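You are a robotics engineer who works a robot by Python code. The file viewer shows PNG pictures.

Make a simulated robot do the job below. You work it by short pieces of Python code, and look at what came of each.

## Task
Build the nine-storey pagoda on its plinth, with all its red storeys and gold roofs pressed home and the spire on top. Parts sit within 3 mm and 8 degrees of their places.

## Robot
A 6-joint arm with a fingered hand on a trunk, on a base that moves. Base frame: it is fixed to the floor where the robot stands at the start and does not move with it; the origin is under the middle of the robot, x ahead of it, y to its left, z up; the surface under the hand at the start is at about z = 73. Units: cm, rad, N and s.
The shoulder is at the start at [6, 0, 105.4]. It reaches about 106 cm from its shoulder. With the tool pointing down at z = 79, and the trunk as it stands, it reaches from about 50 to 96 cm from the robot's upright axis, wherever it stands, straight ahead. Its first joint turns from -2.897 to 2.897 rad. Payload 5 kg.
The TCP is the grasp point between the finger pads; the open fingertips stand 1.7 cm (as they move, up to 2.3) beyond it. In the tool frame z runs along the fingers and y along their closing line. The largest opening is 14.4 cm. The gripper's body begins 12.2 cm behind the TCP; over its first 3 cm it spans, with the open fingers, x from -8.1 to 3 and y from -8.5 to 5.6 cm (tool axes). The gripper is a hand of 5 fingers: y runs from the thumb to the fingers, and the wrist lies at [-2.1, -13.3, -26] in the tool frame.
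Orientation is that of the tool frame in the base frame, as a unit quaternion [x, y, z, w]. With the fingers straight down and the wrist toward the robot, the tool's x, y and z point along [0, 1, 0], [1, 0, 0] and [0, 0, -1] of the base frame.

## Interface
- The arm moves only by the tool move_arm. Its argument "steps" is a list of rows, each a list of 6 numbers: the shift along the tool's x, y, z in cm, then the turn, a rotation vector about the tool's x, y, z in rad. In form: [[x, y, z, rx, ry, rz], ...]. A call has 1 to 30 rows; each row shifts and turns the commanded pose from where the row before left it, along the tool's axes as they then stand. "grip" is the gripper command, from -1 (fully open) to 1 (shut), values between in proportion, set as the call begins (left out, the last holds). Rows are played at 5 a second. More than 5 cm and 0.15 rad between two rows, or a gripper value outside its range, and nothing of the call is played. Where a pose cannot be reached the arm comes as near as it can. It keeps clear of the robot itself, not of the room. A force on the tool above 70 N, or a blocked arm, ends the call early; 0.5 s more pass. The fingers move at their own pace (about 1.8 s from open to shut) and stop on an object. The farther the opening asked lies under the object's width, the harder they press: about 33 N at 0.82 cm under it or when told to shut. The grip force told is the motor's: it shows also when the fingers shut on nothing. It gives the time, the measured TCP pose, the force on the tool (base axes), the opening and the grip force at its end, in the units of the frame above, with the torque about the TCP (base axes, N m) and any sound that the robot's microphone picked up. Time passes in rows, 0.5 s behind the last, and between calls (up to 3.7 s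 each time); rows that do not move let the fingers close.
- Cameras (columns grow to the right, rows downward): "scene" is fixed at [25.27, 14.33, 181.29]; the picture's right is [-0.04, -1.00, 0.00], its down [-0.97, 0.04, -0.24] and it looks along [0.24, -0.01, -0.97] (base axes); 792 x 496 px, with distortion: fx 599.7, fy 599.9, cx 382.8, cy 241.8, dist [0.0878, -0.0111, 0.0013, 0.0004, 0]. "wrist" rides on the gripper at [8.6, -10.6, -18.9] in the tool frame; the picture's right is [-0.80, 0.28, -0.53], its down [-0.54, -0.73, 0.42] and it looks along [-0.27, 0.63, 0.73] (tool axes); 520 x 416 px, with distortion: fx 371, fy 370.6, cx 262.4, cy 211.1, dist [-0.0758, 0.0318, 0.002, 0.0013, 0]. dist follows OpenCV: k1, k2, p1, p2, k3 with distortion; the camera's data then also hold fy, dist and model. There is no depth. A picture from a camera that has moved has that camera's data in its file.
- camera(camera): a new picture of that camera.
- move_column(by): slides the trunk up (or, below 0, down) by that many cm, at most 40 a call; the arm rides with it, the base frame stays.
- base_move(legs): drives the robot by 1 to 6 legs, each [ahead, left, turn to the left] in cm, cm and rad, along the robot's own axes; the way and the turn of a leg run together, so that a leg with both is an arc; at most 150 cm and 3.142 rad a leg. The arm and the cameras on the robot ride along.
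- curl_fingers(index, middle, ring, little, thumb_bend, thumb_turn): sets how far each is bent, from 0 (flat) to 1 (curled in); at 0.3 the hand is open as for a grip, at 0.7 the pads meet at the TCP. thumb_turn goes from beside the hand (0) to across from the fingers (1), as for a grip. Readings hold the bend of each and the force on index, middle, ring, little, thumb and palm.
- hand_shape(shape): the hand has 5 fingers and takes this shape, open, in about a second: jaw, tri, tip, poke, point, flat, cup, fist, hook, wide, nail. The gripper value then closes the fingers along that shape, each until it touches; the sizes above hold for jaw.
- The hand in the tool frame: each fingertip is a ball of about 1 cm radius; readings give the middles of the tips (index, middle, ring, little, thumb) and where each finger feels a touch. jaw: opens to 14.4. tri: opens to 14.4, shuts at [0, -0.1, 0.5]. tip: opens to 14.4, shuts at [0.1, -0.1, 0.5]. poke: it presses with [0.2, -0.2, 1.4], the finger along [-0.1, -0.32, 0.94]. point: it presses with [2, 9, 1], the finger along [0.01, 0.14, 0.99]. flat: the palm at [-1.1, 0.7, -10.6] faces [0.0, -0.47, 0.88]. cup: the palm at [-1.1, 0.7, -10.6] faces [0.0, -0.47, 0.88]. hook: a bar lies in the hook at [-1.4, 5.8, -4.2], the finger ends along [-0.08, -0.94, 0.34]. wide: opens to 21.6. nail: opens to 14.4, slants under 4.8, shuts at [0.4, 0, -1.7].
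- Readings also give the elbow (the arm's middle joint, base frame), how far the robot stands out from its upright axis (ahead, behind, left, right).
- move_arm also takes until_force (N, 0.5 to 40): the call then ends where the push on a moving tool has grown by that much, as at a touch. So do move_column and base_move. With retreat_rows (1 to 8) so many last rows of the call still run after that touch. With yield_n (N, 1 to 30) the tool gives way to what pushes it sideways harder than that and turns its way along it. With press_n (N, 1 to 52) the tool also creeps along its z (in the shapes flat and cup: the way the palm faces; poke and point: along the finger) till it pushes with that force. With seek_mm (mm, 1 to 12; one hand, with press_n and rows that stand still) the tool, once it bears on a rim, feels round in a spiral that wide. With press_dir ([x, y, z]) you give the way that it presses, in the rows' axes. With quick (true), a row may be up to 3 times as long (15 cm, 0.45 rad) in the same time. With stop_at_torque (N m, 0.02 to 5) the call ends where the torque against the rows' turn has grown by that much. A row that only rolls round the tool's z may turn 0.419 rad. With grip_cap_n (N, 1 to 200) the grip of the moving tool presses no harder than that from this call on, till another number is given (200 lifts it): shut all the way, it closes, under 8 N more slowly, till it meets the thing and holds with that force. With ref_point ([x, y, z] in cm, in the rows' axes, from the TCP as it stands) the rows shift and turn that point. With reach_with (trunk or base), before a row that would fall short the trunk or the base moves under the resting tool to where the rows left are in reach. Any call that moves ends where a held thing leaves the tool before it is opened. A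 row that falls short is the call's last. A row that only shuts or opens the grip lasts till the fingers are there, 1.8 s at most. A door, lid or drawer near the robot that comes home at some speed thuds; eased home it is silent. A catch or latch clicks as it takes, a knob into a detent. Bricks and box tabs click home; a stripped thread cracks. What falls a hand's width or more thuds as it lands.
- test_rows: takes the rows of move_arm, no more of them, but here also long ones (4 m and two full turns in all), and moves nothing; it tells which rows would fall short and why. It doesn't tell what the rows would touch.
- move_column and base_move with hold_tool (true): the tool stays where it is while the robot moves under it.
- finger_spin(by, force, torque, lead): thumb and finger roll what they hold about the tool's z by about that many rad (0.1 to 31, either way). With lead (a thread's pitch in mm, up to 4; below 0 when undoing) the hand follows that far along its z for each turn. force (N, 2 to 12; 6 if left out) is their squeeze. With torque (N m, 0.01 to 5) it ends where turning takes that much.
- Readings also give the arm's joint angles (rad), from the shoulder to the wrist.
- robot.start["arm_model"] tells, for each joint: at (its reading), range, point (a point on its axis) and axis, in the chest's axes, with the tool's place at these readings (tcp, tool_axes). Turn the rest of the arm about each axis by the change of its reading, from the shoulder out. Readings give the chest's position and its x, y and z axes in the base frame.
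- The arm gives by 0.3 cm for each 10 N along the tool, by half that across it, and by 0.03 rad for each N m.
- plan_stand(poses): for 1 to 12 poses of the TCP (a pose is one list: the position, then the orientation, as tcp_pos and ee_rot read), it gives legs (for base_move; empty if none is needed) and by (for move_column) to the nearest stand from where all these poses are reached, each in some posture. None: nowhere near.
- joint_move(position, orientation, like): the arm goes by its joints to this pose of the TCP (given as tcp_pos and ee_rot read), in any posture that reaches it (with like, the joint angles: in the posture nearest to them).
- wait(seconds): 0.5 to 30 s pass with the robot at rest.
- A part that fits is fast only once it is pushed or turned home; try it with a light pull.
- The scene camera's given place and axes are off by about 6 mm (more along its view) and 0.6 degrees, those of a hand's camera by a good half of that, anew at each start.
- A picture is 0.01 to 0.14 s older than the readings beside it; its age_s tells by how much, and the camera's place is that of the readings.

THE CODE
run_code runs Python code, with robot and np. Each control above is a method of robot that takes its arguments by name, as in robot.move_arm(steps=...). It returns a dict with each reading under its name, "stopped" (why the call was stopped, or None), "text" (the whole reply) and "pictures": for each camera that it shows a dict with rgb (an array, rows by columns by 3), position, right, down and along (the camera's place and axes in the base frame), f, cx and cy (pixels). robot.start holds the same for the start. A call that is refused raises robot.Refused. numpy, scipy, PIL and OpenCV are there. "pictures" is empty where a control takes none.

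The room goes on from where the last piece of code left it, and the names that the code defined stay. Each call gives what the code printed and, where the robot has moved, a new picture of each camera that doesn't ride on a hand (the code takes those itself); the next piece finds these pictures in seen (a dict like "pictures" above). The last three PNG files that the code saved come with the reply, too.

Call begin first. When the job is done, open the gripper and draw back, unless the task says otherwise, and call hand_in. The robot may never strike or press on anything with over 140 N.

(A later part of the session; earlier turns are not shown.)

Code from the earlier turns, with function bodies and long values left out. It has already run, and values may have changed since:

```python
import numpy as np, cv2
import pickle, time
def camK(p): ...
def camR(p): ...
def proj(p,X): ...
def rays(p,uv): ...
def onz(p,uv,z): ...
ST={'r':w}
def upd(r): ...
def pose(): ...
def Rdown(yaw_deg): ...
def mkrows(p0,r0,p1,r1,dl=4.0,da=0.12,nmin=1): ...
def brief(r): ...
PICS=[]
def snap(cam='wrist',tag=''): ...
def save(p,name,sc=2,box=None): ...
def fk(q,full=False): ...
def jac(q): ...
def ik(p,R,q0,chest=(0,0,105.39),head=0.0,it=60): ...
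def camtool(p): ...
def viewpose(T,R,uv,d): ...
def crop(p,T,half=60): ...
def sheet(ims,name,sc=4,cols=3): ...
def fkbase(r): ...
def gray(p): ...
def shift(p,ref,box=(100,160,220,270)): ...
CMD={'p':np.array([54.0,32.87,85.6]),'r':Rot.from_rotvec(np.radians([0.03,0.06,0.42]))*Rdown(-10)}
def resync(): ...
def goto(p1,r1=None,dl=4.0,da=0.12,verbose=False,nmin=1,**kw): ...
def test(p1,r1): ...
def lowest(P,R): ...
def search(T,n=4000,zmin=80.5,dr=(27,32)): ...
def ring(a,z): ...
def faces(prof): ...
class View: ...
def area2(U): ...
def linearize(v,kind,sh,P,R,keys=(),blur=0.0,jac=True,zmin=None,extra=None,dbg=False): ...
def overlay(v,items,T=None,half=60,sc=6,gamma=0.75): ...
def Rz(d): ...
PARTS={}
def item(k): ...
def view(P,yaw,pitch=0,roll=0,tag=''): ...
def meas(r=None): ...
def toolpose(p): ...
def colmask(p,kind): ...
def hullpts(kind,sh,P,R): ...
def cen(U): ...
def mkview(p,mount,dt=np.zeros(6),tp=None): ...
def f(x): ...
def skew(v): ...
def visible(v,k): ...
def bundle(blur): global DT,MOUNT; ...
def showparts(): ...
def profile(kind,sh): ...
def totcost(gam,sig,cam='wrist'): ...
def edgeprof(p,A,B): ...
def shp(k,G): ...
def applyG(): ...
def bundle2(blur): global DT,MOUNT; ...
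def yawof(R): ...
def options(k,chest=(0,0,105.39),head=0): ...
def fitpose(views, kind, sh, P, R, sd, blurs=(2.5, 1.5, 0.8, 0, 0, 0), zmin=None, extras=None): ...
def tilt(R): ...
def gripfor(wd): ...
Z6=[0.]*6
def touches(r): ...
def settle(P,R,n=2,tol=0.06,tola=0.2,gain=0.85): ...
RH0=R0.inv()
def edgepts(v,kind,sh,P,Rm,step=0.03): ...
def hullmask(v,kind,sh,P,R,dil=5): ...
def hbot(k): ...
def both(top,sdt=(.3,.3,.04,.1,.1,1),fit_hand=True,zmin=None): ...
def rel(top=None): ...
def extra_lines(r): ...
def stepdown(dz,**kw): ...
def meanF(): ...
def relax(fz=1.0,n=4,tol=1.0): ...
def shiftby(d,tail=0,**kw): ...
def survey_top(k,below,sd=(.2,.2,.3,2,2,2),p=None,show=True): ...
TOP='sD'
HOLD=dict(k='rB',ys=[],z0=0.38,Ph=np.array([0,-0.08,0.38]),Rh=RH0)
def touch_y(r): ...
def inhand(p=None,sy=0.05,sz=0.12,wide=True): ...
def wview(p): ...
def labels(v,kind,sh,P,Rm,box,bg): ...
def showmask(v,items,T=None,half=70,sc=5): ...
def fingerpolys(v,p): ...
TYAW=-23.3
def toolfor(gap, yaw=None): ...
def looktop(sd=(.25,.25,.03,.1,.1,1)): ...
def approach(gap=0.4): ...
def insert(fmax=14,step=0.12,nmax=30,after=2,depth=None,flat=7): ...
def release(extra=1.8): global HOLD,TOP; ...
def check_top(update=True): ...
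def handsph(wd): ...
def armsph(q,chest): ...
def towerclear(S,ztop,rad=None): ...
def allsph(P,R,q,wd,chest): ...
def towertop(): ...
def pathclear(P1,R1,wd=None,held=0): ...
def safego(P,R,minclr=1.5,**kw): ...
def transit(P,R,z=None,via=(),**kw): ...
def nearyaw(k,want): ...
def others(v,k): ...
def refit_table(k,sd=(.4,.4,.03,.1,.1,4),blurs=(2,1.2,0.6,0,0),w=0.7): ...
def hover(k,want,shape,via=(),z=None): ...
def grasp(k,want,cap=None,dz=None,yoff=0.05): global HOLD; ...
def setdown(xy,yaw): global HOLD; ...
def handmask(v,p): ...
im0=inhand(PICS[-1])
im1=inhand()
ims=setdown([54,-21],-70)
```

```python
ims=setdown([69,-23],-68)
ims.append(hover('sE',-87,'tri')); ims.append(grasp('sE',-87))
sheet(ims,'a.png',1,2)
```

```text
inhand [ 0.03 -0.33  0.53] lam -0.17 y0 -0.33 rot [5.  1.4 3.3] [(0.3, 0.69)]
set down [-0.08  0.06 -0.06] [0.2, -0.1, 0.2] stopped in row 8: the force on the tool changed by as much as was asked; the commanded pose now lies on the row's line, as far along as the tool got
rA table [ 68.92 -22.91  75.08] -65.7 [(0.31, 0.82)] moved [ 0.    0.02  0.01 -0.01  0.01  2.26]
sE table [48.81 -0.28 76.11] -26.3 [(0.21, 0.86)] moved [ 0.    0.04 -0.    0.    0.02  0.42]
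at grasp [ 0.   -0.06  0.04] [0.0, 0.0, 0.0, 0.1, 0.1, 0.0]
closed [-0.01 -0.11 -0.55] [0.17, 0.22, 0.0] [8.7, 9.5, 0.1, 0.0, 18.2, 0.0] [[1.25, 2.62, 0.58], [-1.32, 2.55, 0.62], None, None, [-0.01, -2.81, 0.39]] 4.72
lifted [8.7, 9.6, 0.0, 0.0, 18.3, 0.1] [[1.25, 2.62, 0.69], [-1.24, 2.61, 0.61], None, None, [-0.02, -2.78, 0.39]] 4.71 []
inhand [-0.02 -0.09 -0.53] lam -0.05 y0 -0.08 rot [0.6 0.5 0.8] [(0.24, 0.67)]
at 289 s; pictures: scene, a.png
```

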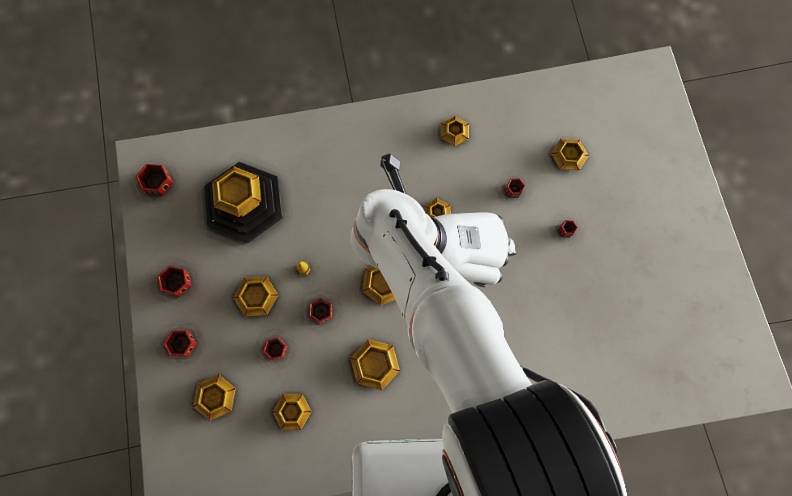

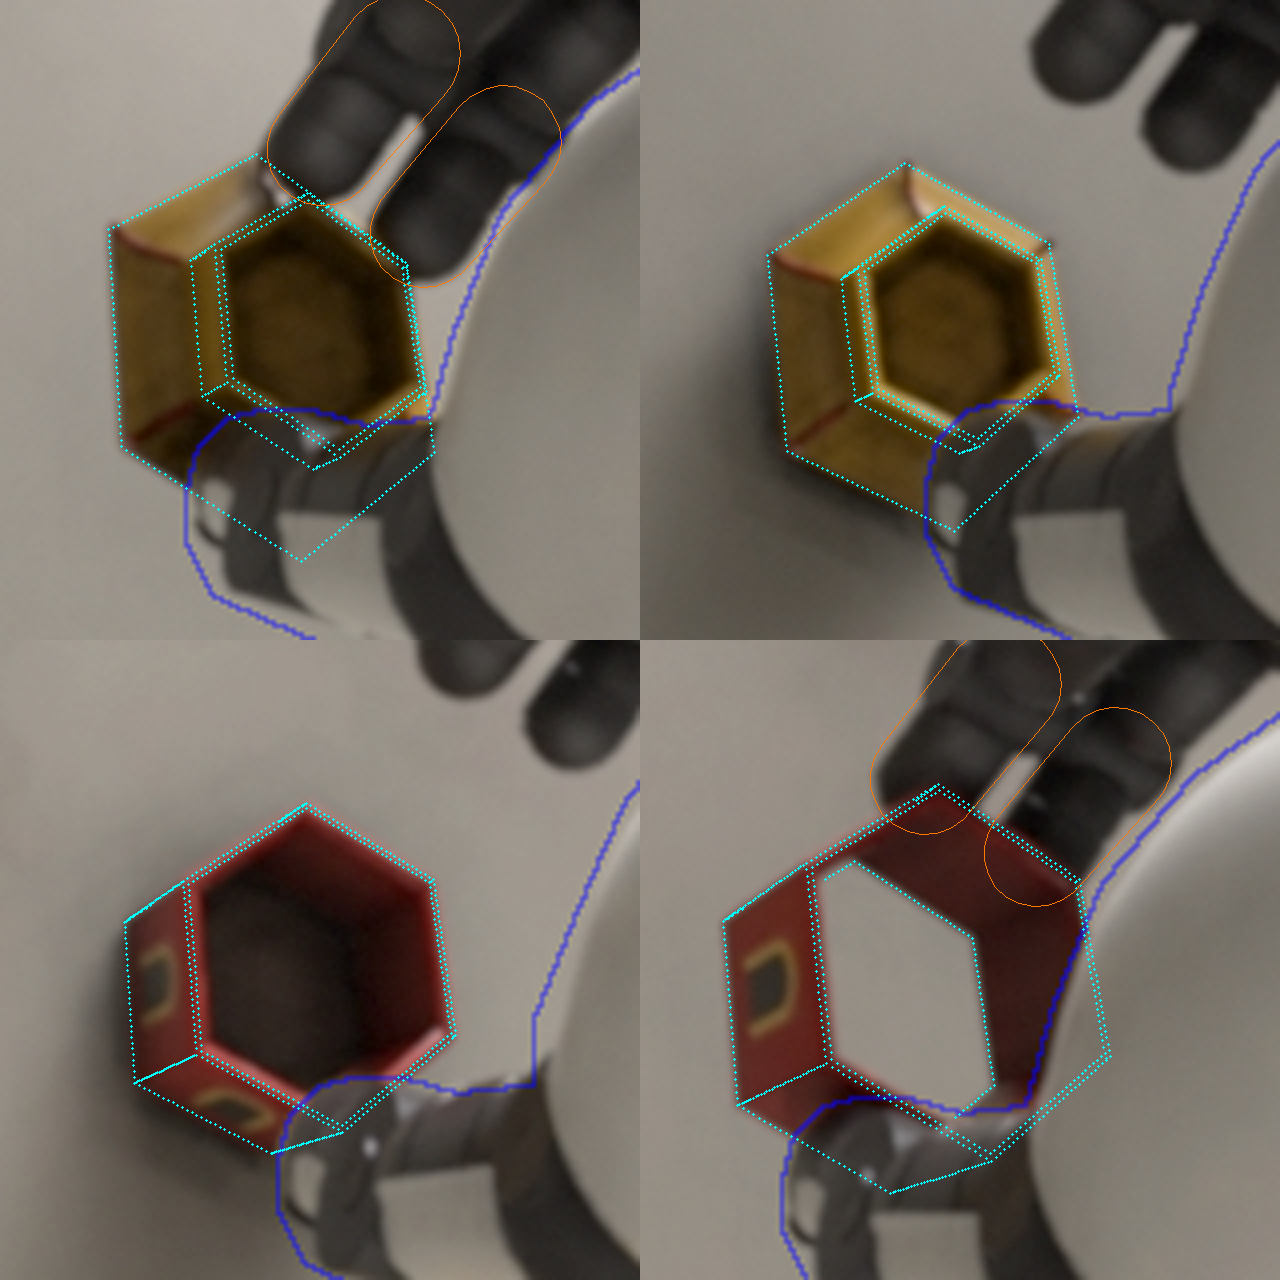

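```python
def toplace(via=()):
    P5,R5=toolfor(5)
    transit(P5,R5,z=max(P5[2]+1,88,CMD['p'][2]),via=via,dl=3,da=0.09)
    P,R,im1=looktop(); goto(*toolfor(3.2)); P2,R2,im2=looktop()
    d=(P+P2)[:2]/2-PARTS[TOP]['P'][:2]; print('top offset',d.round(2))
    if np.hypot(*d)>0.3: raise RuntimeError('top is off')
    PARTS[TOP]['P'][:2]+=0.5*d
    return [im1,im2]
def insert(fmax=14,step=0.12,nmax=30,depth=1.4,flat=7):
    snapped=False
    for i in range(nmax):
        r=shiftby(np.array([0,0,-step]),tail=3);F=np.array(r.get('mean force',r['force']));e=rel();x=extra_lines(r)
        print(e,'F',F.round(1),'ff',[r['finger forces'][j] for j in(0,1,4)],x if x else '')
        if any('snap' in l or 'click' in l for l in x): snapped=True
        if r['stopped']: resync(); break
        if snapped and F[2]>8: break
        if F[2]>fmax or np.hypot(*F[:2])>flat or e[2]<-depth: break
        if np.hypot(*F[:2])>2.0: shiftby(np.r_[np.clip(F[:2]*0.015,-0.06,0.06),0])
    print('snapped',snapped,ST['r'].get('touch'))
    return snapped
def check_top():
    o=PARTS[TOP]; R=Rdown(TYAW); vs_=[]
    for off in([-1,-1,0],[-4,-3,-1],[-5,1.5,-1]):
        P=o['P']+[0,0,6]+R.apply([off[0],off[1],0])+[0,0,off[2]]; goto(P,R); v=wview(snap()); v.fing=[]; vs_.append(v)
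    P,R,inf=fitpose(vs_,*item(TOP),sd=[.3,.3,.12,1.5,1.5,2],zmin=-0.9 if o['kind']=='s' else None)
    print(TOP,'seated at',P.round(2),'expected',o['P'].round(2),'yaw',round(yawof(R),1),'tilt',tilt(R),inf['cost'])
    return [showmask(vs_[1],[(o['kind'],o['sh'],P,R)],half=105,sc=4)]
ims=toplace(); approach(); ok=insert()
if ok: release(); ims+=check_top()
sheet(ims,'a.png',0.75)
```

```text
top [61.09 38.85 80.99] vs [61.1  38.72 80.95] -23.8 [(0.4, 0.64)] [0.01 0.01] touch [[1.27, 2.58, 0.6], [-1.15, 2.58, 0.63], None, None, [0.0, -2.78, 0.37]]
top [61.18 38.76 80.99] vs [61.1  38.72 80.95] -23.8 [(0.37, 0.61)] [0.01 0.01] touch [[1.27, 2.72, 0.67], [-1.22, 2.59, 0.6], None, None, [-0.06, -2.8, 0.39]]
top offset [0.03 0.09]
approach [ 0.13 -0.09  0.81] [ 0.02 -0.01  0.57] [-0.1   0.08  0.5 ]
[-0.02 -0.01  0.25] F [ 0.1 -0.  -0.1] ff [9.1, 9.2, 18.2] 
[-0.03 -0.02  0.14] F [ 0.  -0.3 -0.4] ff [8.4, 10.1, 18.5] 
[-0.03 -0.    0.13] F [ 0.2  0.4 -0.2] ff [8.4, 10.1, 18.3] 
[-0.06 -0.06  0.03] F [ 0.3 -0.1  0.3] ff [8.5, 10.2, 18.5] 
[-0.06 -0.03 -0.14] F [ 0.   0.4 -0. ] ff [8.5, 10.0, 18.3] 
[-0.07 -0.07 -0.32] F [ 0.4  0.1 -0.5] ff [8.6, 10.2, 18.3] 
[-0.09 -0.01 -0.45] F [0.6 0.4 0.2] ff [8.7, 10.2, 18.4] 
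[-0.04 -0.06 -0.53] F [-0.   0.3 -0.1] ff [8.4, 9.9, 18.5] 
[-0.06 -0.09 -0.74] F [-0.1  0.4 -0.7] ff [8.4, 9.9, 18.6] 
[ 0.05 -0.07 -0.72] F [-0.8  0.8  0.6] ff [8.5, 9.7, 18.7] 
[ 0.01 -0.05 -0.74] F [-0.2  0.9  2.5] ff [8.6, 9.9, 18.6] ['heard: snap']
[-0.01 -0.07 -0.8 ] F [0.  0.2 4.6] ff [8.7, 10.1, 18.8] 
[ 0.02 -0.02 -0.76] F [-0.4 -0.6  6.3] ff [8.7, 10.3, 19.3] 
[ 0.02 -0.05 -0.82] F [-0.6 -1.1  8.6] ff [8.8, 10.2, 19.4] 
snapped True [[1.19, 2.61, 0.58], [-1.17, 2.56, 0.63], None, None, [-0.01, -2.82, 0.41]]
relaxed [0.51 0.78 0.93]
released w 7.06 [0.0, 0.0, 0.1, 0.1, 0.1, 0.0] [0.4, -0.3, -0.6] []
sE seated at [61.15 38.77 83.24] expected [61.12 38.76 83.11] yaw -23.5 tilt [ 1.56 -0.85] [(0.28, 1.0), (0.32, 1.0), (0.58, 1.0)]
at 318 s; pictures: scene, a.png
```

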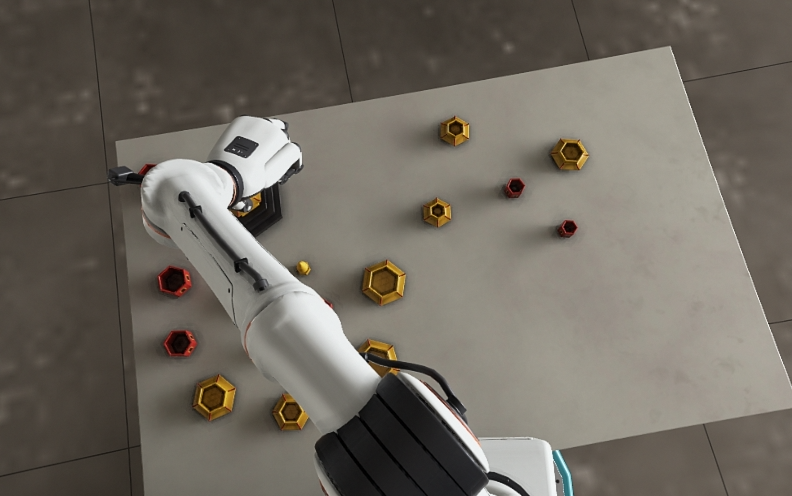

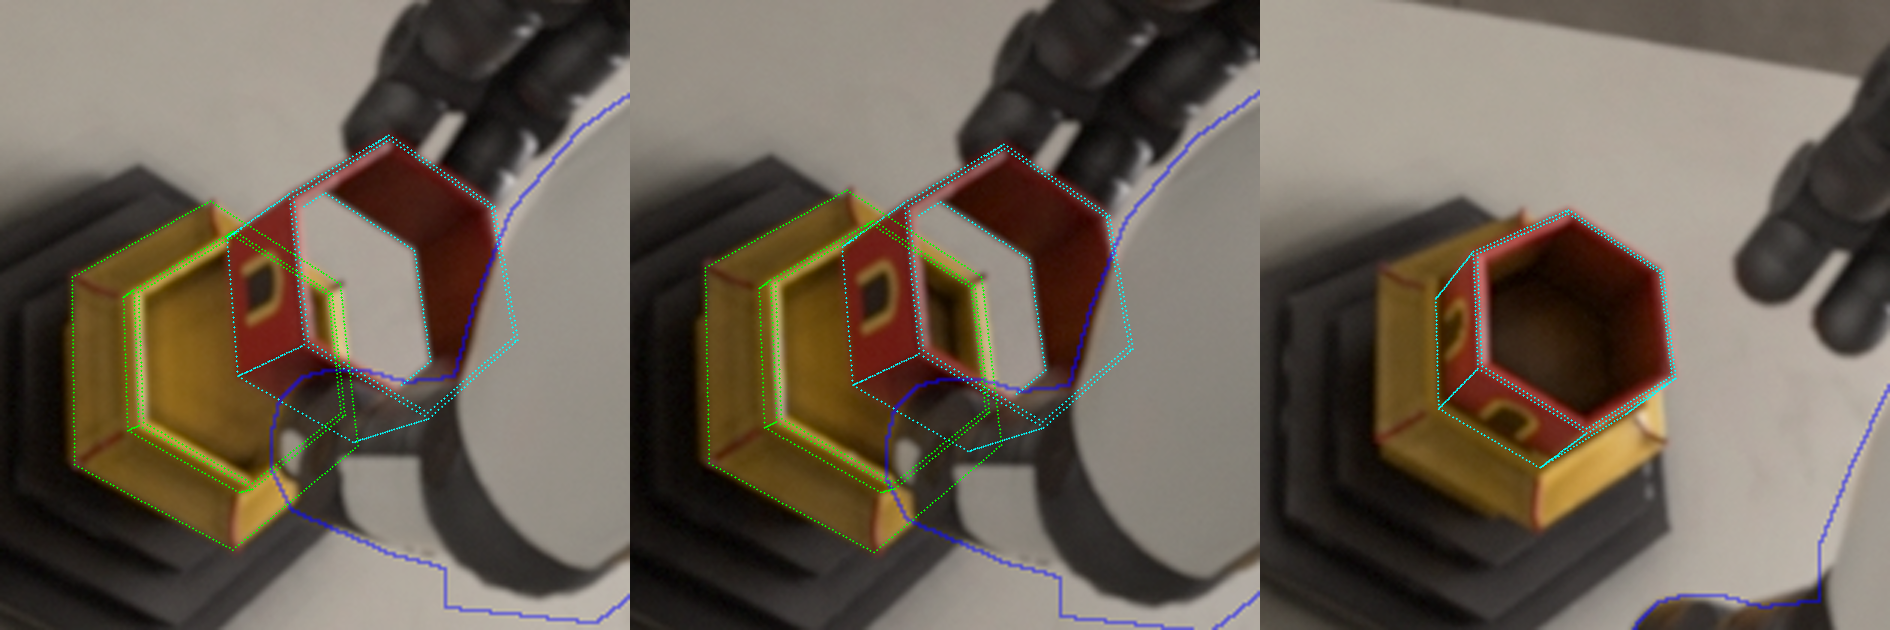

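```python
PARTS['sE']['P'][2]=83.21
def release(extra=1.8):
    global TOP,HOLD
    k=HOLD['k'];o=PARTS[k]
    relax(fz=1.0); zarm=rel()[2]
    r=upd(robot.move_arm(steps=[Z6],grip=gripfor(2*o['sh']['a']+extra))); print('depth',zarm,'released w',r['width'],r['finger forces'],r['force'],extra_lines(r))
    resync(); goto(CMD['p']+[0,0,2.0],dl=0.7); goto(CMD['p']+[0,0,4.0],dl=2)
    d=-0.8 if o['kind']=='s' else -0.48
    o['sh']['air']=0; o['P']=PARTS[TOP]['P']+[0,0,hbot(k)+(d+zarm)/2]; o['R']=Rz(TYAW); TOP=k; HOLD=None
def testpath(wps):
    p0,r0=CMD['p'],CMD['r'];rows=[]
    for P,R in wps: rows+=mkrows(p0,r0,np.array(P,float),R,dl=15,da=0.4);p0,r0=np.array(P,float),R
    return robot.test_rows(steps=rows)['text']
print(testpath([([45,25,92],Rdown(-60)),([30.6,15,88],Rdown(-75.7)),([30.6,15,75.4],Rdown(-75.7))]))
print(testpath([([45,30,92],Rdown(-50)),([23.2,29.3,88],Rdown(-60.9)),([23.2,29.3,75.4],Rdown(-60.9))]))
print(robot.plan_stand(poses=[[30.6,15,75.4]+Rdown(-15.7).as_quat().tolist(),[23.2,29.3,75.4]+Rdown(-0.9).as_quat().tolist()])['text'])
print(robot.plan_stand(poses=[[30.6,15,75.4]+Rdown(-75.7).as_quat().tolist(),[23.2,29.3,75.4]+Rdown(-60.9).as_quat().tolist()])['text'])
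```

```text
every row is in reach
fingertips at the last pose, as now bent (base frame): [[32.8, 10.7, 74.7], [30.5, 10.1, 74.7], [26.9, 15.0, 83.2], [25.3, 14.7, 84.1], [29.4, 19.4, 74.9]]
every row is in reach
fingertips at the last pose, as now bent (base frame): [[26.4, 25.8, 74.7], [24.3, 24.6, 74.7], [19.6, 28.3, 83.2], [18.1, 27.7, 84.1], [20.8, 33.3, 74.9]]
legs: [[-7.5, -7.5, 0.0]]
by: 0.0
legs: []
by: 0.0
at 318 s; pictures: scene
```

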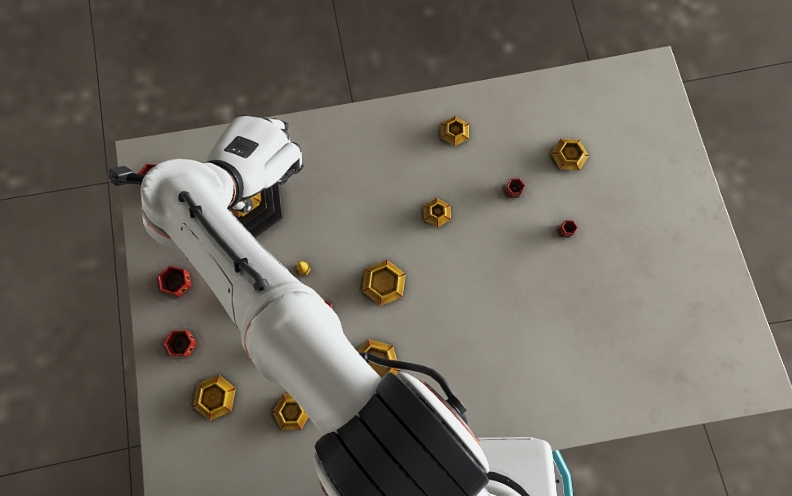

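```python
im=hover('rG',-76,'tri',via=[((45,25),-60)],z=92); print(ST['r']['joint angles'],ST['r']['chest position']); save(PICS[-1],'b.png',1.5); sheet([im],'a.png',1)
```

```text
rG table [30.56 15.   75.11] -15.6 [(0.32, 0.83)] moved [-0.01  0.02  0.04 -0.03  0.02  0.18]
[-0.958, 0.155, 0.0, 2.464, -0.894, 1.232, 2.347] [-0.07, 0.06, 105.32]
at 325 s; pictures: scene, b.png, a.png
```

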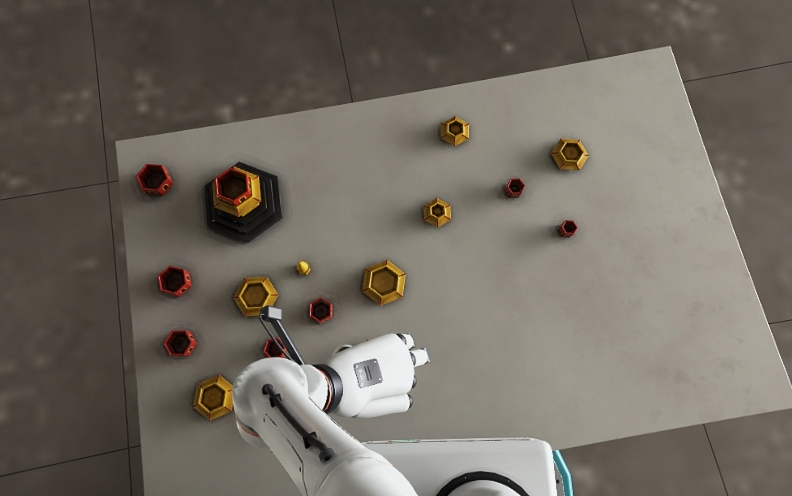

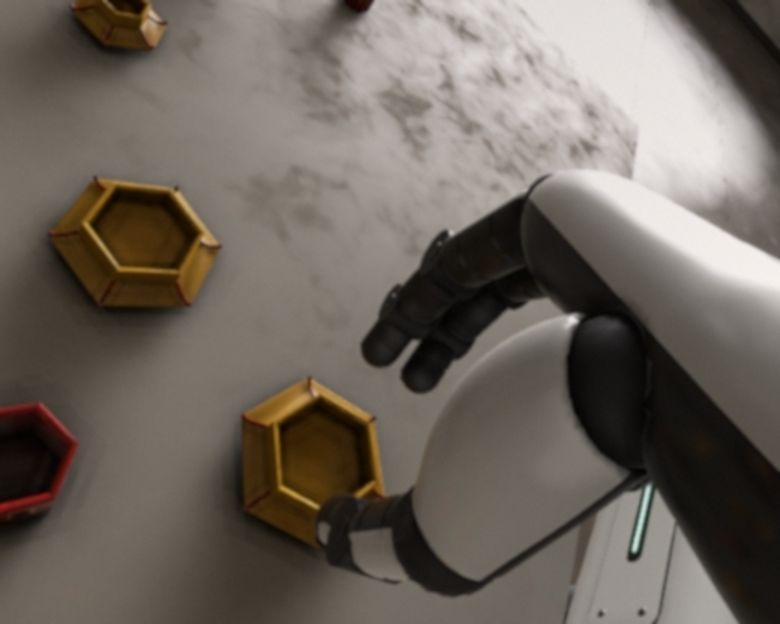

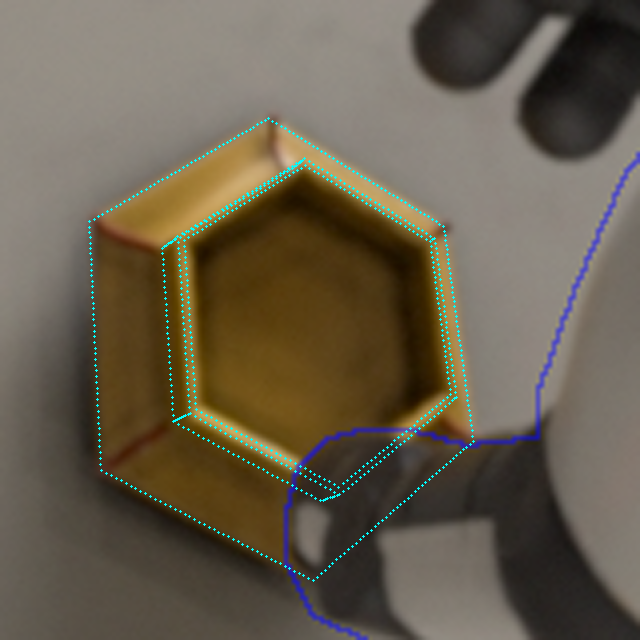

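```python
im=grasp('rG',-76,yoff=0.1); 
goto(CMD['p']+[3,-2,3]); im2=inhand(wide=False); print(ST['r']['touch'],ST['r']['finger forces'])
sheet([im,im2],'a.png',1)
```

```text
at grasp [-0.04 -0.02  0.01] [0.0, 0.0, 0.0, 0.0, 0.1, 0.0]
closed [ 0.07 -0.16  0.42] [-0.03, -0.29, 3.3] [3.5, 6.1, 0.0, 0.1, 8.9, 0.0] [[1.11, 2.37, 0.51], [-1.01, 2.68, 1.26], None, None, [0.06, -3.08, 0.51]] 5.01
lifted [3.5, 5.1, 0.1, 0.0, 8.2, 0.1] [[1.17, 2.36, 0.46], [-1.1, 2.48, 0.83], None, None, [0.0, -3.21, 0.38]] 4.99 []
inhand [ 0.15 -0.37  0.44] lam -0.33 y0 -0.40 rot [1.9 1.5 0.1] [(0.33, 0.65)]
inhand [ 0.13 -0.36  0.5 ] lam -0.17 y0 -0.35 rot [2.  1.6 0.5] [(0.36, 0.66)]
[[1.23, 2.4, 0.44], [-1.03, 2.5, 0.75], None, None, [0.08, -3.07, 0.51]] [3.3, 4.9, 0.0, 0.0, 8.1, 0.1]
at 333 s; pictures: scene, a.png
```

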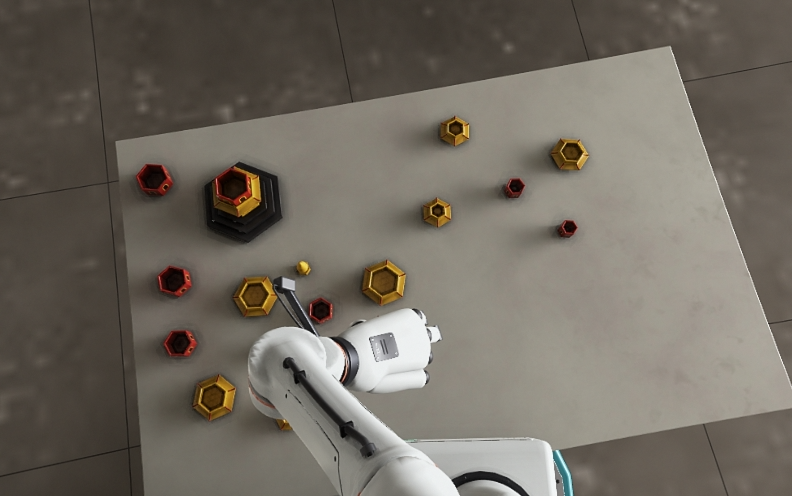

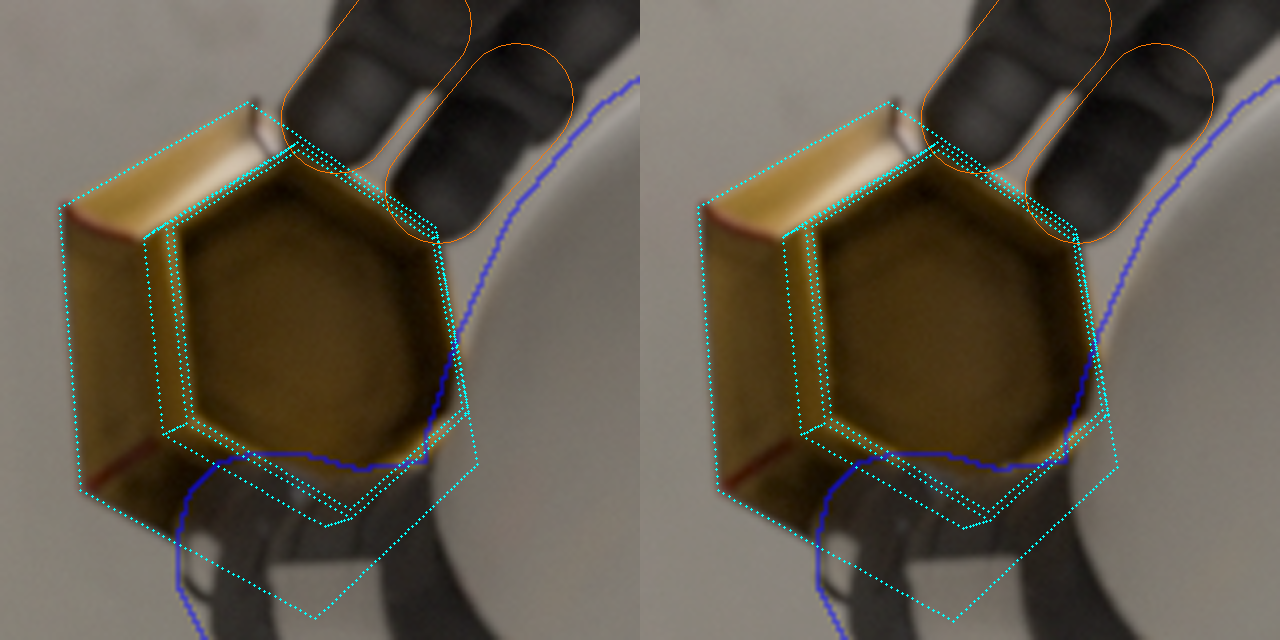

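```python
def doplace(via=()):
    ims=toplace(via); approach(); ok=insert()
    if ok: release(); ims+=check_top()
    else: p=snap(); ims.append(crop(p,meas()[0],105).repeat(4,0).repeat(4,1))
    sheet(ims,'a.png',0.75); pickle.dump(dict(PARTS=PARTS,TOP=TOP),open('state2.pkl','wb')); return ok
doplace(via=[((45,25),-55)])
```

```text
top [61.09 38.75 83.21] vs [61.12 38.76 83.21] -23.5 [(0.2, 0.49)] [0.02 0.02] touch [[1.15, 2.46, 0.58], [-1.14, 2.52, 0.8], None, None, [0.0, -3.12, 0.45]]
top [61.12 38.76 83.2 ] vs [61.12 38.76 83.21] -23.6 [(0.26, 0.29)] [0.02 0.02] touch [[1.13, 2.33, 0.55], [-1.11, 2.5, 0.74], None, None, [-0.07, -3.09, 0.57]]
top offset [-0.01 -0.01]
approach [-0.19 -0.14  0.82] [0.17 0.05 0.54] [0.07 0.02 0.44]
[0.   0.06 0.37] F [ 0.1  0.3 -0.7] ff [3.5, 4.8, 8.0] 
[-0.04 -0.    0.19] F [ 0.1  0.2 -0.6] ff [3.4, 4.8, 8.0] 
[-0.07 -0.03  0.05] F [-0.1 -0.1 -0.8] ff [3.6, 4.8, 8.0] 
[-0.06 -0.02 -0.  ] F [ 0.3  0.1 -0.6] ff [3.4, 4.8, 8.0] 
[ 0.01  0.04 -0.12] F [-0.   0.2 -0.4] ff [3.5, 4.8, 8.2] 
[ 0.    0.03 -0.39] F [-0.2  0.3  0.1] ff [3.5, 4.6, 8.2] 
[-0.03  0.02 -0.33] F [ 0.   0.5 -0.2] ff [3.6, 4.7, 8.0] 
[-0.04 -0.05 -0.48] F [ 0.6 -0.   1.1] ff [3.8, 5.3, 8.1] ['heard: snap']
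[-0.02 -0.   -0.42] F [0.7 1.4 2.4] ff [3.7, 5.6, 8.3] 
[-0.01 -0.04 -0.47] F [0.2 0.3 4.5] ff [3.5, 6.8, 8.7] 
[-0.01 -0.02 -0.48] F [0.  1.  6.1] ff [3.5, 7.3, 9.3] 
[ 0.03  0.01 -0.45] F [0.  1.2 8.8] ff [3.6, 8.5, 9.1] 
snapped True [[1.21, 2.39, 0.51], [-0.92, 2.59, 1.11], None, None, [0.0, -3.18, 0.56]]
relaxed [-1.1   1.25  0.7 ]
depth -0.53 released w 7.36 [0.1, 0.0, 0.0, 0.1, 0.0, 0.1] [0.7, 1.0, 0.7] []
rG seated at [61.09 38.8  84.76] expected [61.11 38.76 84.72] yaw -23.4 tilt [0.94 0.69] [(0.56, 0.97), (0.48, 1.0), (0.56, 1.0)]
at 363 s; pictures: scene, a.png
```

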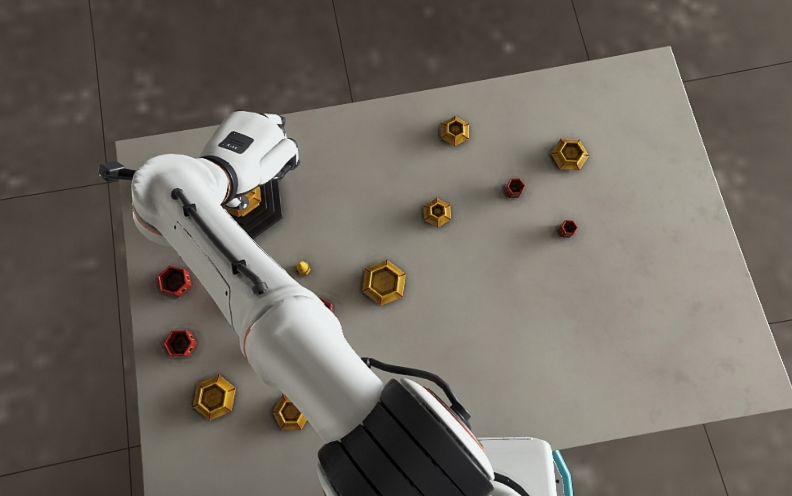

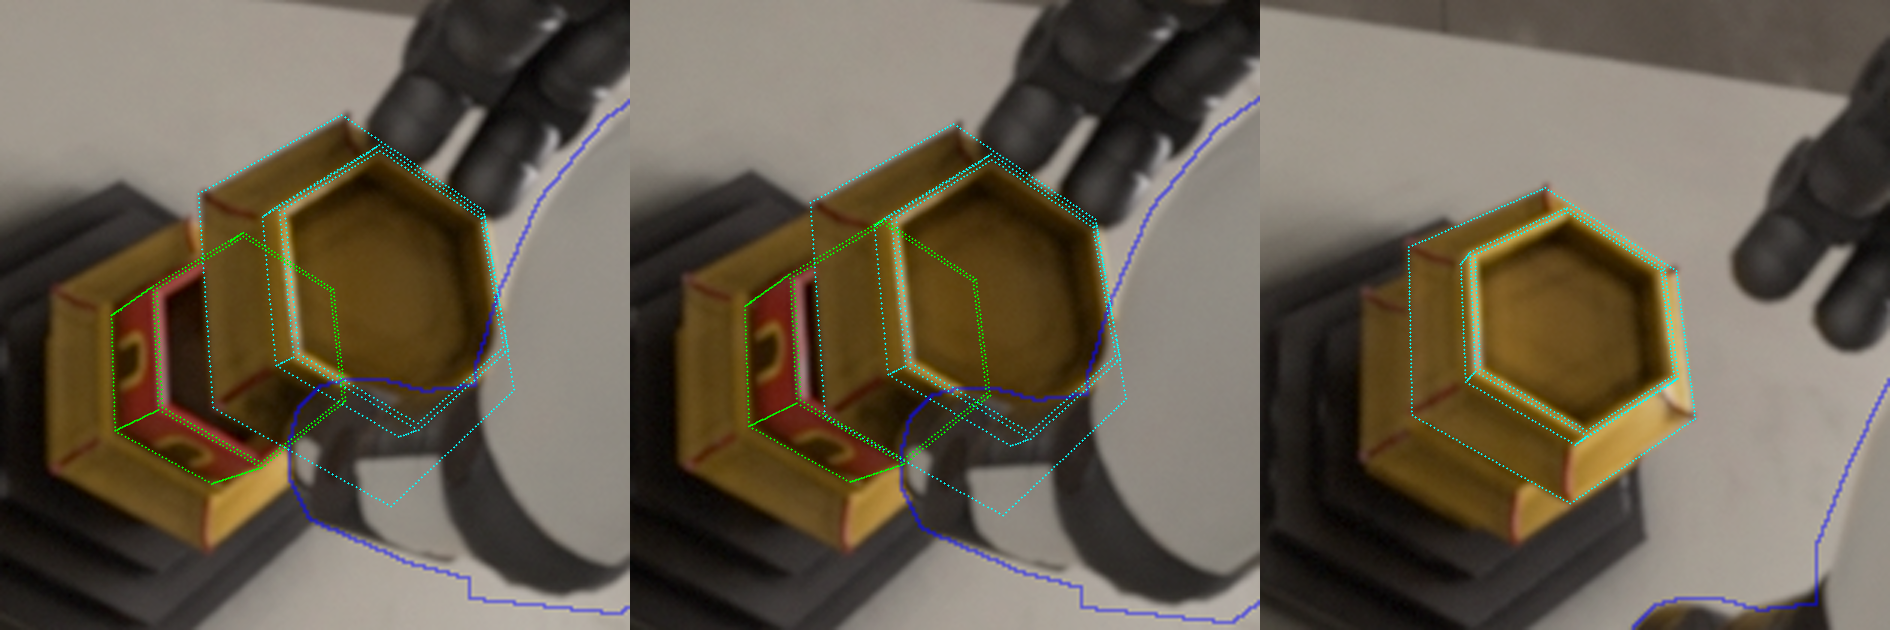

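```python
ims=[hover('sA',-5,'tri'),grasp('sA',-5)]; sheet(ims,'a.png',1); print(ST['r']['joint angles'],ST['r']['chest position'])
```

```text
sA table [65.46 54.93 76.03] -5.5 [(0.19, 0.89)] moved [ 0.06 -0.04  0.    0.   -0.01  0.07]
at grasp [ 0.01 -0.1  -0.02] [0.0, 0.0, 0.1, 0.0, 0.1, 0.0]
closed [ 0.1  -0.05 -0.66] [0.05, 0.08, 0.41] [10.4, 8.5, 0.0, 0.0, 18.7, 0.0] [[1.16, 2.3, 0.57], [-1.3, 2.42, 0.5], None, None, [0.04, -2.61, 0.41]] 4.27
lifted [10.2, 8.5, 0.0, 0.1, 18.6, 0.0] [[1.18, 2.48, 0.52], [-1.25, 2.41, 0.43], None, None, [0.01, -2.61, 0.41]] 4.23 []
inhand [ 0.08 -0.11 -0.57] lam -0.03 y0 -0.08 rot [-0.1 -0.5 -1.3] [(0.29, 0.69)]
[-0.866, 1.012, 0.0, 1.004, -0.983, 1.005, 1.107] [0.13, 0.23, 105.32]
at 377 s; pictures: scene, a.png
```

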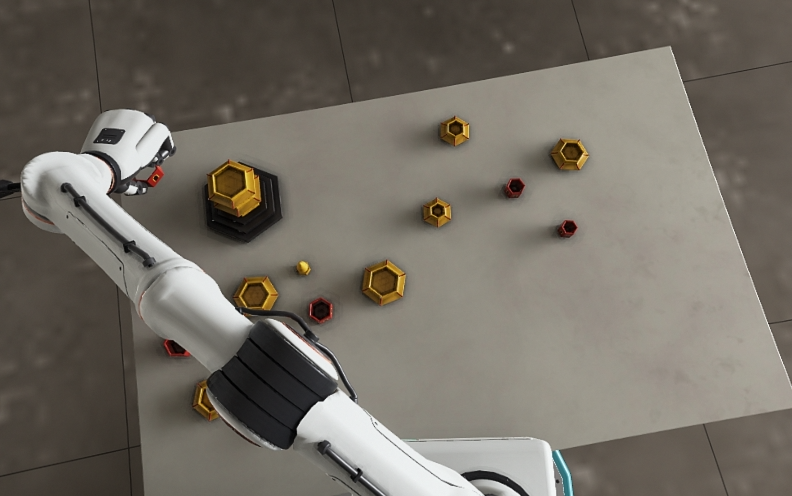

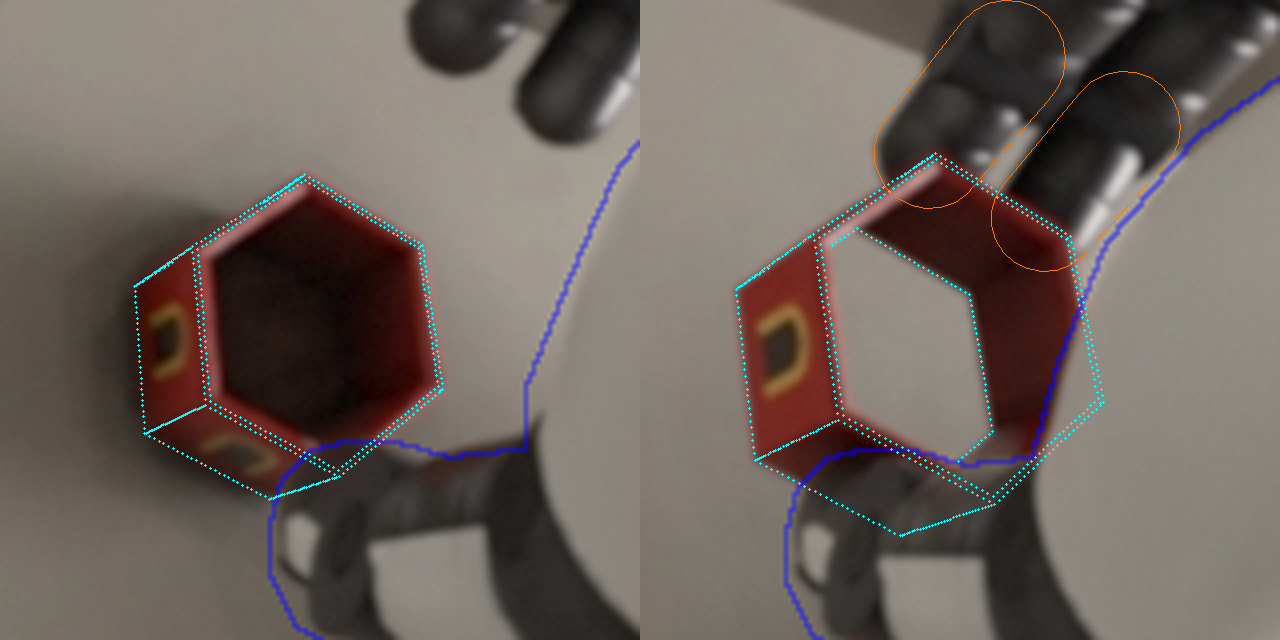

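```python
if doplace():
    ims=[hover('rE',-40,'tri'),grasp('rE',-40,yoff=0.1)]; goto(CMD['p']+[0,-2,2]); ims.append(inhand(wide=False)); sheet(ims,'b.png',1)
```

```text
top [61.14 38.63 84.71] vs [61.11 38.76 84.72] -23.5 [(0.47, 0.63)] [0.01 0.01] touch [[1.2, 2.38, 0.58], [-1.26, 2.4, 0.52], None, None, [-0.04, -2.63, 0.41]]
top [61.15 38.65 84.72] vs [61.11 38.76 84.72] -23.1 [(0.47, 0.58)] [0.01 0.01] touch [[1.15, 2.38, 0.56], [-1.32, 2.41, 0.49], None, None, [0.05, -2.61, 0.39]]
top offset [ 0.03 -0.12]
approach [-0.09 -0.07  0.96] [-0.03 -0.01  0.66] [0.04 0.06 0.45]
[-0.04  0.08  0.32] F [ 0.   0.1 -0.3] ff [10.1, 8.5, 18.5] 
[-0.12 -0.03  0.11] F [ 0.2 -0.   0.1] ff [9.3, 9.4, 19.0] 
[-0.09  0.02 -0.  ] F [-0.3  0.1  0.1] ff [9.9, 8.8, 18.7] 
[-0.09  0.02  0.  ] F [-0.3 -0.3  0.1] ff [9.9, 8.9, 18.8] 
[-0.09  0.   -0.22] F [ 0.3 -0.  -0.1] ff [10.2, 8.8, 18.6] 
[-0.06  0.02 -0.29] F [ 0.6 -0.   0. ] ff [10.2, 8.4, 18.5] 
[ 0.05 -0.08 -0.49] F [-1.  -0.4 -0. ] ff [10.2, 8.3, 19.0] 
[-0.04 -0.03 -0.53] F [-0.5  0.1 -0.1] ff [10.6, 8.3, 19.1] 
[ 0.   -0.01 -0.61] F [ 0.2 -0.6  0. ] ff [10.6, 8.6, 19.1] 
[-0.03  0.   -0.72] F [ 0.4 -0.4 -0. ] ff [10.5, 8.6, 19.1] 
[-0.04 -0.   -0.75] F [ 0.3 -0.8  2.3] ff [10.9, 9.0, 18.8] ['heard: snap']
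[-0.06 -0.01 -0.83] F [ 0.4 -0.8  4.3] ff [10.8, 9.2, 19.3] 
[-0.06 -0.   -0.82] F [ 0.2 -1.   6.4] ff [10.9, 9.1, 19.6] 
[-0.02 -0.   -0.82] F [-0.1 -1.2  8.2] ff [11.0, 9.2, 19.8] 
snapped True [[1.28, 2.46, 0.58], [-1.33, 2.37, 0.51], None, None, [0.04, -2.69, 0.36]]
relaxed [ 0.79 -0.35  1.25]
depth -0.82 released w 6.69 [0.0, 0.1, 0.0, 0.0, 0.0, 0.0] [0.6, -0.1, -0.1] []
sA seated at [61.14 38.66 86.82] expected [61.13 38.7  86.89] yaw -23.5 tilt [ 0.61 -0.28] [(0.27, 1.0), (0.33, 1.0), (0.37, 1.0)]
rE table [45.08 12.97 75.08] 20.8 [(0.45, 0.8)] moved [ 0.01 -0.03  0.   -0.03  0.02  0.18]
at grasp [ 0.02 -0.02 -0.  ] [0.0, 0.1, 0.1, 0.0, 0.0, 0.0]
closed [-0.08 -0.16  0.45] [-0.17, -0.06, 2.69] [6.0, 1.9, 0.1, 0.0, 7.3, 0.1] [[1.23, 2.52, 0.97], [-1.63, 2.82, 1.29], None, None, [0.06, -2.75, 0.48]] 4.62
lifted [5.9, 1.0, 0.0, 0.0, 6.6, 0.1] [[1.18, 2.41, 0.65], [-1.27, 2.36, 0.63], None, None, [-0.03, -2.71, 0.38]] 4.69 []
inhand [-0.06 -0.18  0.54] lam -0.11 y0 -0.16 rot [ 1.5 -0.5 -0.4] [(0.35, 0.63)]
inhand [-0.03 -0.2   0.56] lam -0.10 y0 -0.17 rot [ 1.5 -0.5  0.1] [(0.4, 0.63)]
at 419 s; pictures: scene, a.png, b.png
```

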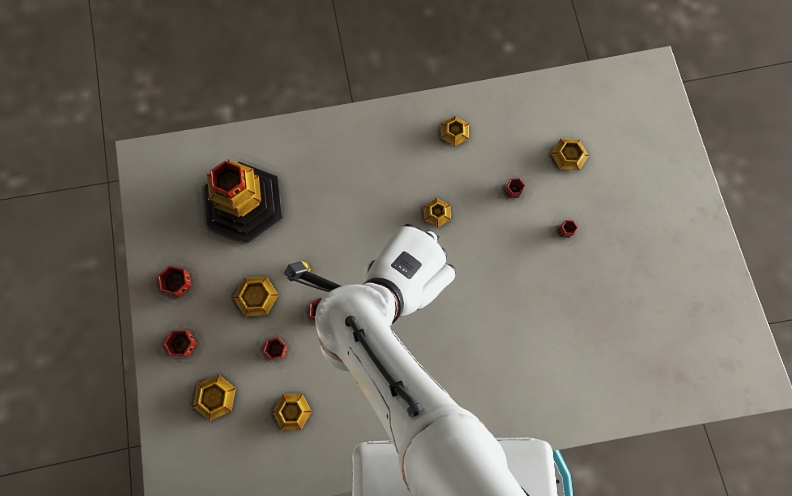

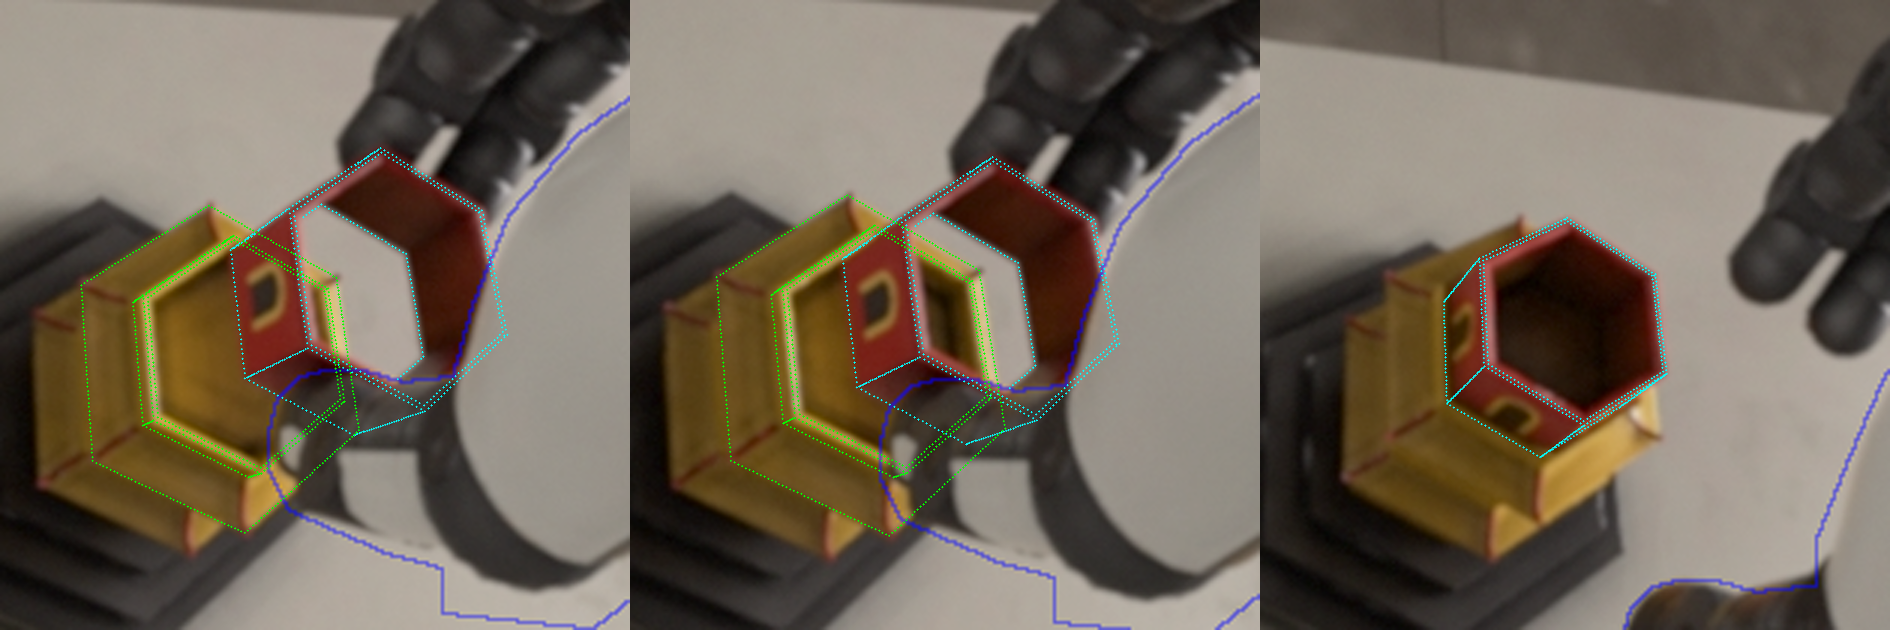

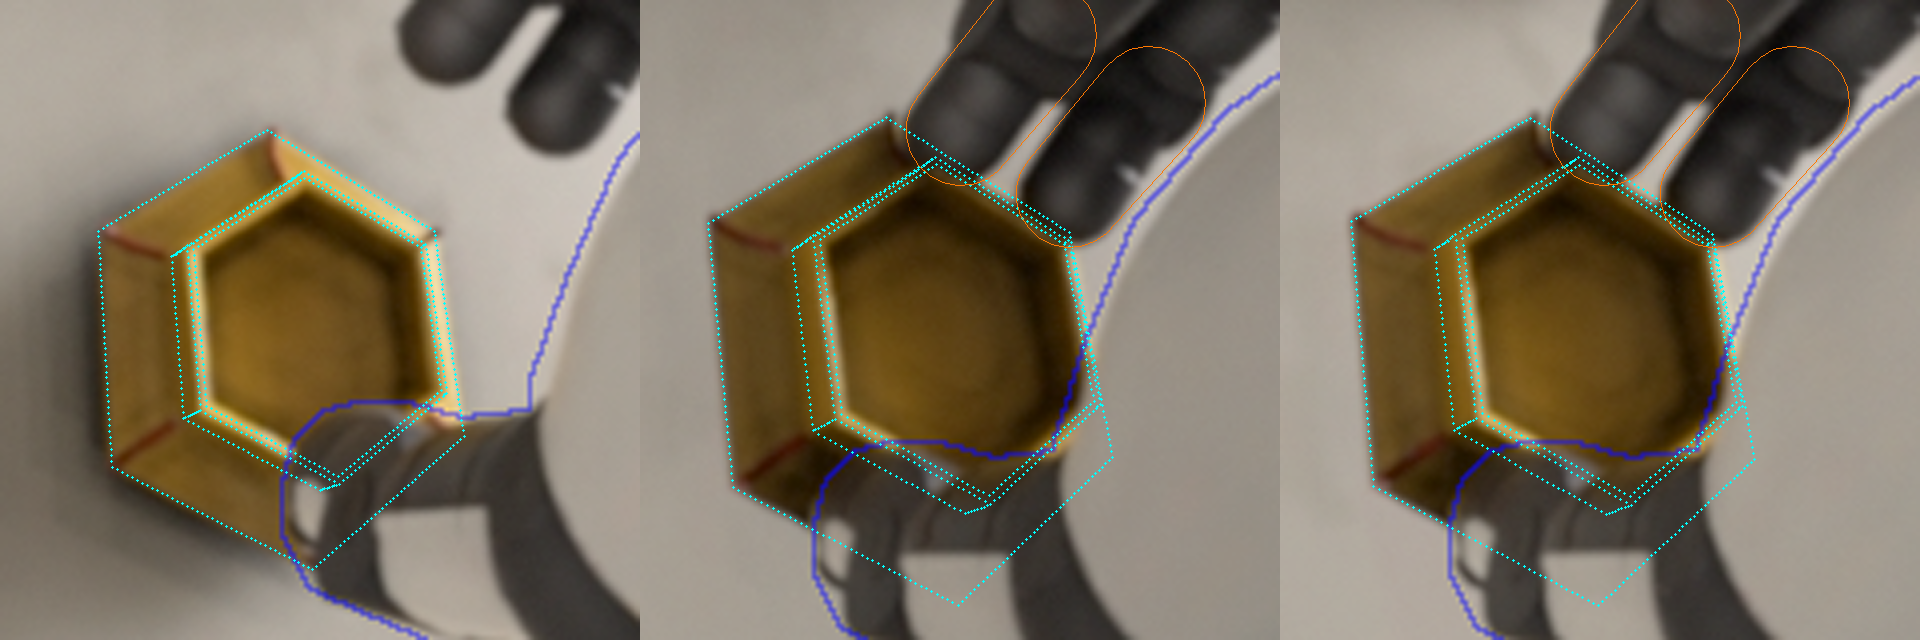

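```python
print(ST['r']['touch'],ST['r']['finger forces'])
if doplace():
    ims=[hover('sF',-17,'tri'),grasp('sF',-17)]; sheet(ims,'b.png',1)
```

```text
[[1.22, 2.41, 0.61], [-1.24, 2.44, 0.57], None, None, [0.21, -2.8, 0.41]] [6.0, 1.0, 0.1, 0.0, 6.7, 0.0]
top [61.16 38.69 86.89] vs [61.13 38.7  86.89] -23.1 [(0.19, 0.47)] [0.02 0.02] touch [[1.43, 2.49, 0.81], [-1.42, 2.34, 0.42], None, None, [0.12, -2.8, 0.46]]
top [61.11 38.77 86.89] vs [61.13 38.7  86.89] -23.3 [(0.16, 0.3)] [0.03 0.02] touch [[1.42, 2.37, 0.68], [-1.35, 2.43, 0.44], None, None, [0.05, -2.75, 0.39]]
top offset [0.01 0.03]
approach [-0.05 -0.12  0.94] [0.03 0.06 0.8 ] [0.1  0.02 0.44]
[0.03 0.05 0.32] F [ 0.1 -0.1 -0.8] ff [5.7, 1.2, 6.7] 
[0.03 0.06 0.16] F [-0.3  0.2 -0.7] ff [5.8, 1.3, 6.7] 
[0.06 0.05 0.03] F [ 0.2 -0.2 -0.4] ff [5.7, 1.2, 6.7] 
[-0.    0.06 -0.07] F [ 0.1 -0.2 -0.7] ff [6.1, 1.7, 7.1] 
[-0.03  0.05 -0.13] F [ 0.1 -0.4  1.9] ff [7.3, 1.9, 7.6] 
[-0.07  0.02 -0.18] F [-0.2 -0.9  2.7] ff [7.5, 1.6, 7.7] 
[-0.05  0.02 -0.22] F [ 0.  -1.9  4.9] ff [8.5, 1.8, 7.7] 
[-0.03  0.04 -0.24] F [-0.5 -1.6  6.7] ff [9.2, 1.6, 8.1] 
[-0.01  0.03 -0.27] F [-1.  -3.   8.2] ff [9.9, 2.1, 8.3] 
[-0.01  0.02 -0.55] F [ 0.2 -2.   7.5] ff [6.5, 5.8, 8.5] ['heard: snap']
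[-0.    0.02 -0.55] F [-0.1 -1.4  8.8] ff [6.8, 6.0, 8.6] 
snapped True [[1.33, 2.41, 0.83], [-1.72, 2.84, 1.22], None, None, [0.02, -2.91, 0.58]]
relaxed [ 0.6  -0.18  0.94]
depth -0.52 released w 6.81 [0.0, 0.1, 0.1, 0.0, 0.1, 0.0] [-0.6, 0.2, -0.3] []
rE seated at [61.03 38.72 88.5 ] expected [61.13 38.71 88.41] yaw -21.9 tilt [ 0.93 -0.06] [(0.47, 0.96), (0.54, 1.0), (0.58, 1.0)]
sF table [46.24 50.24 75.93] -16.7 [(0.22, 0.85)] moved [-0.   -0.08 -0.01  0.02 -0.    0.1 ]
at grasp [ 0.03  0.07 -0.02] [0.1, 0.0, 0.0, 0.0, 0.0, 0.0]
closed [-0.08 -0.05 -0.61] [-0.12, -0.02, 0.26] [10.4, 8.6, 0.0, 0.1, 19.2, 0.0] [[1.17, 2.08, 0.61], [-1.18, 2.21, 0.48], None, None, [-0.01, -2.38, 0.37]] 3.9
lifted [10.4, 8.6, 0.0, 0.0, 19.1, 0.0] [[1.28, 2.11, 0.56], [-1.23, 2.21, 0.52], None, None, [0.0, -2.38, 0.34]] 3.9 []
inhand [ 0.04 -0.12 -0.58] lam 0.01 y0 -0.11 rot [ 1.2 -0.7 -1.4] [(0.29, 0.7)]
at 460 s; pictures: scene, a.png, b.png
```

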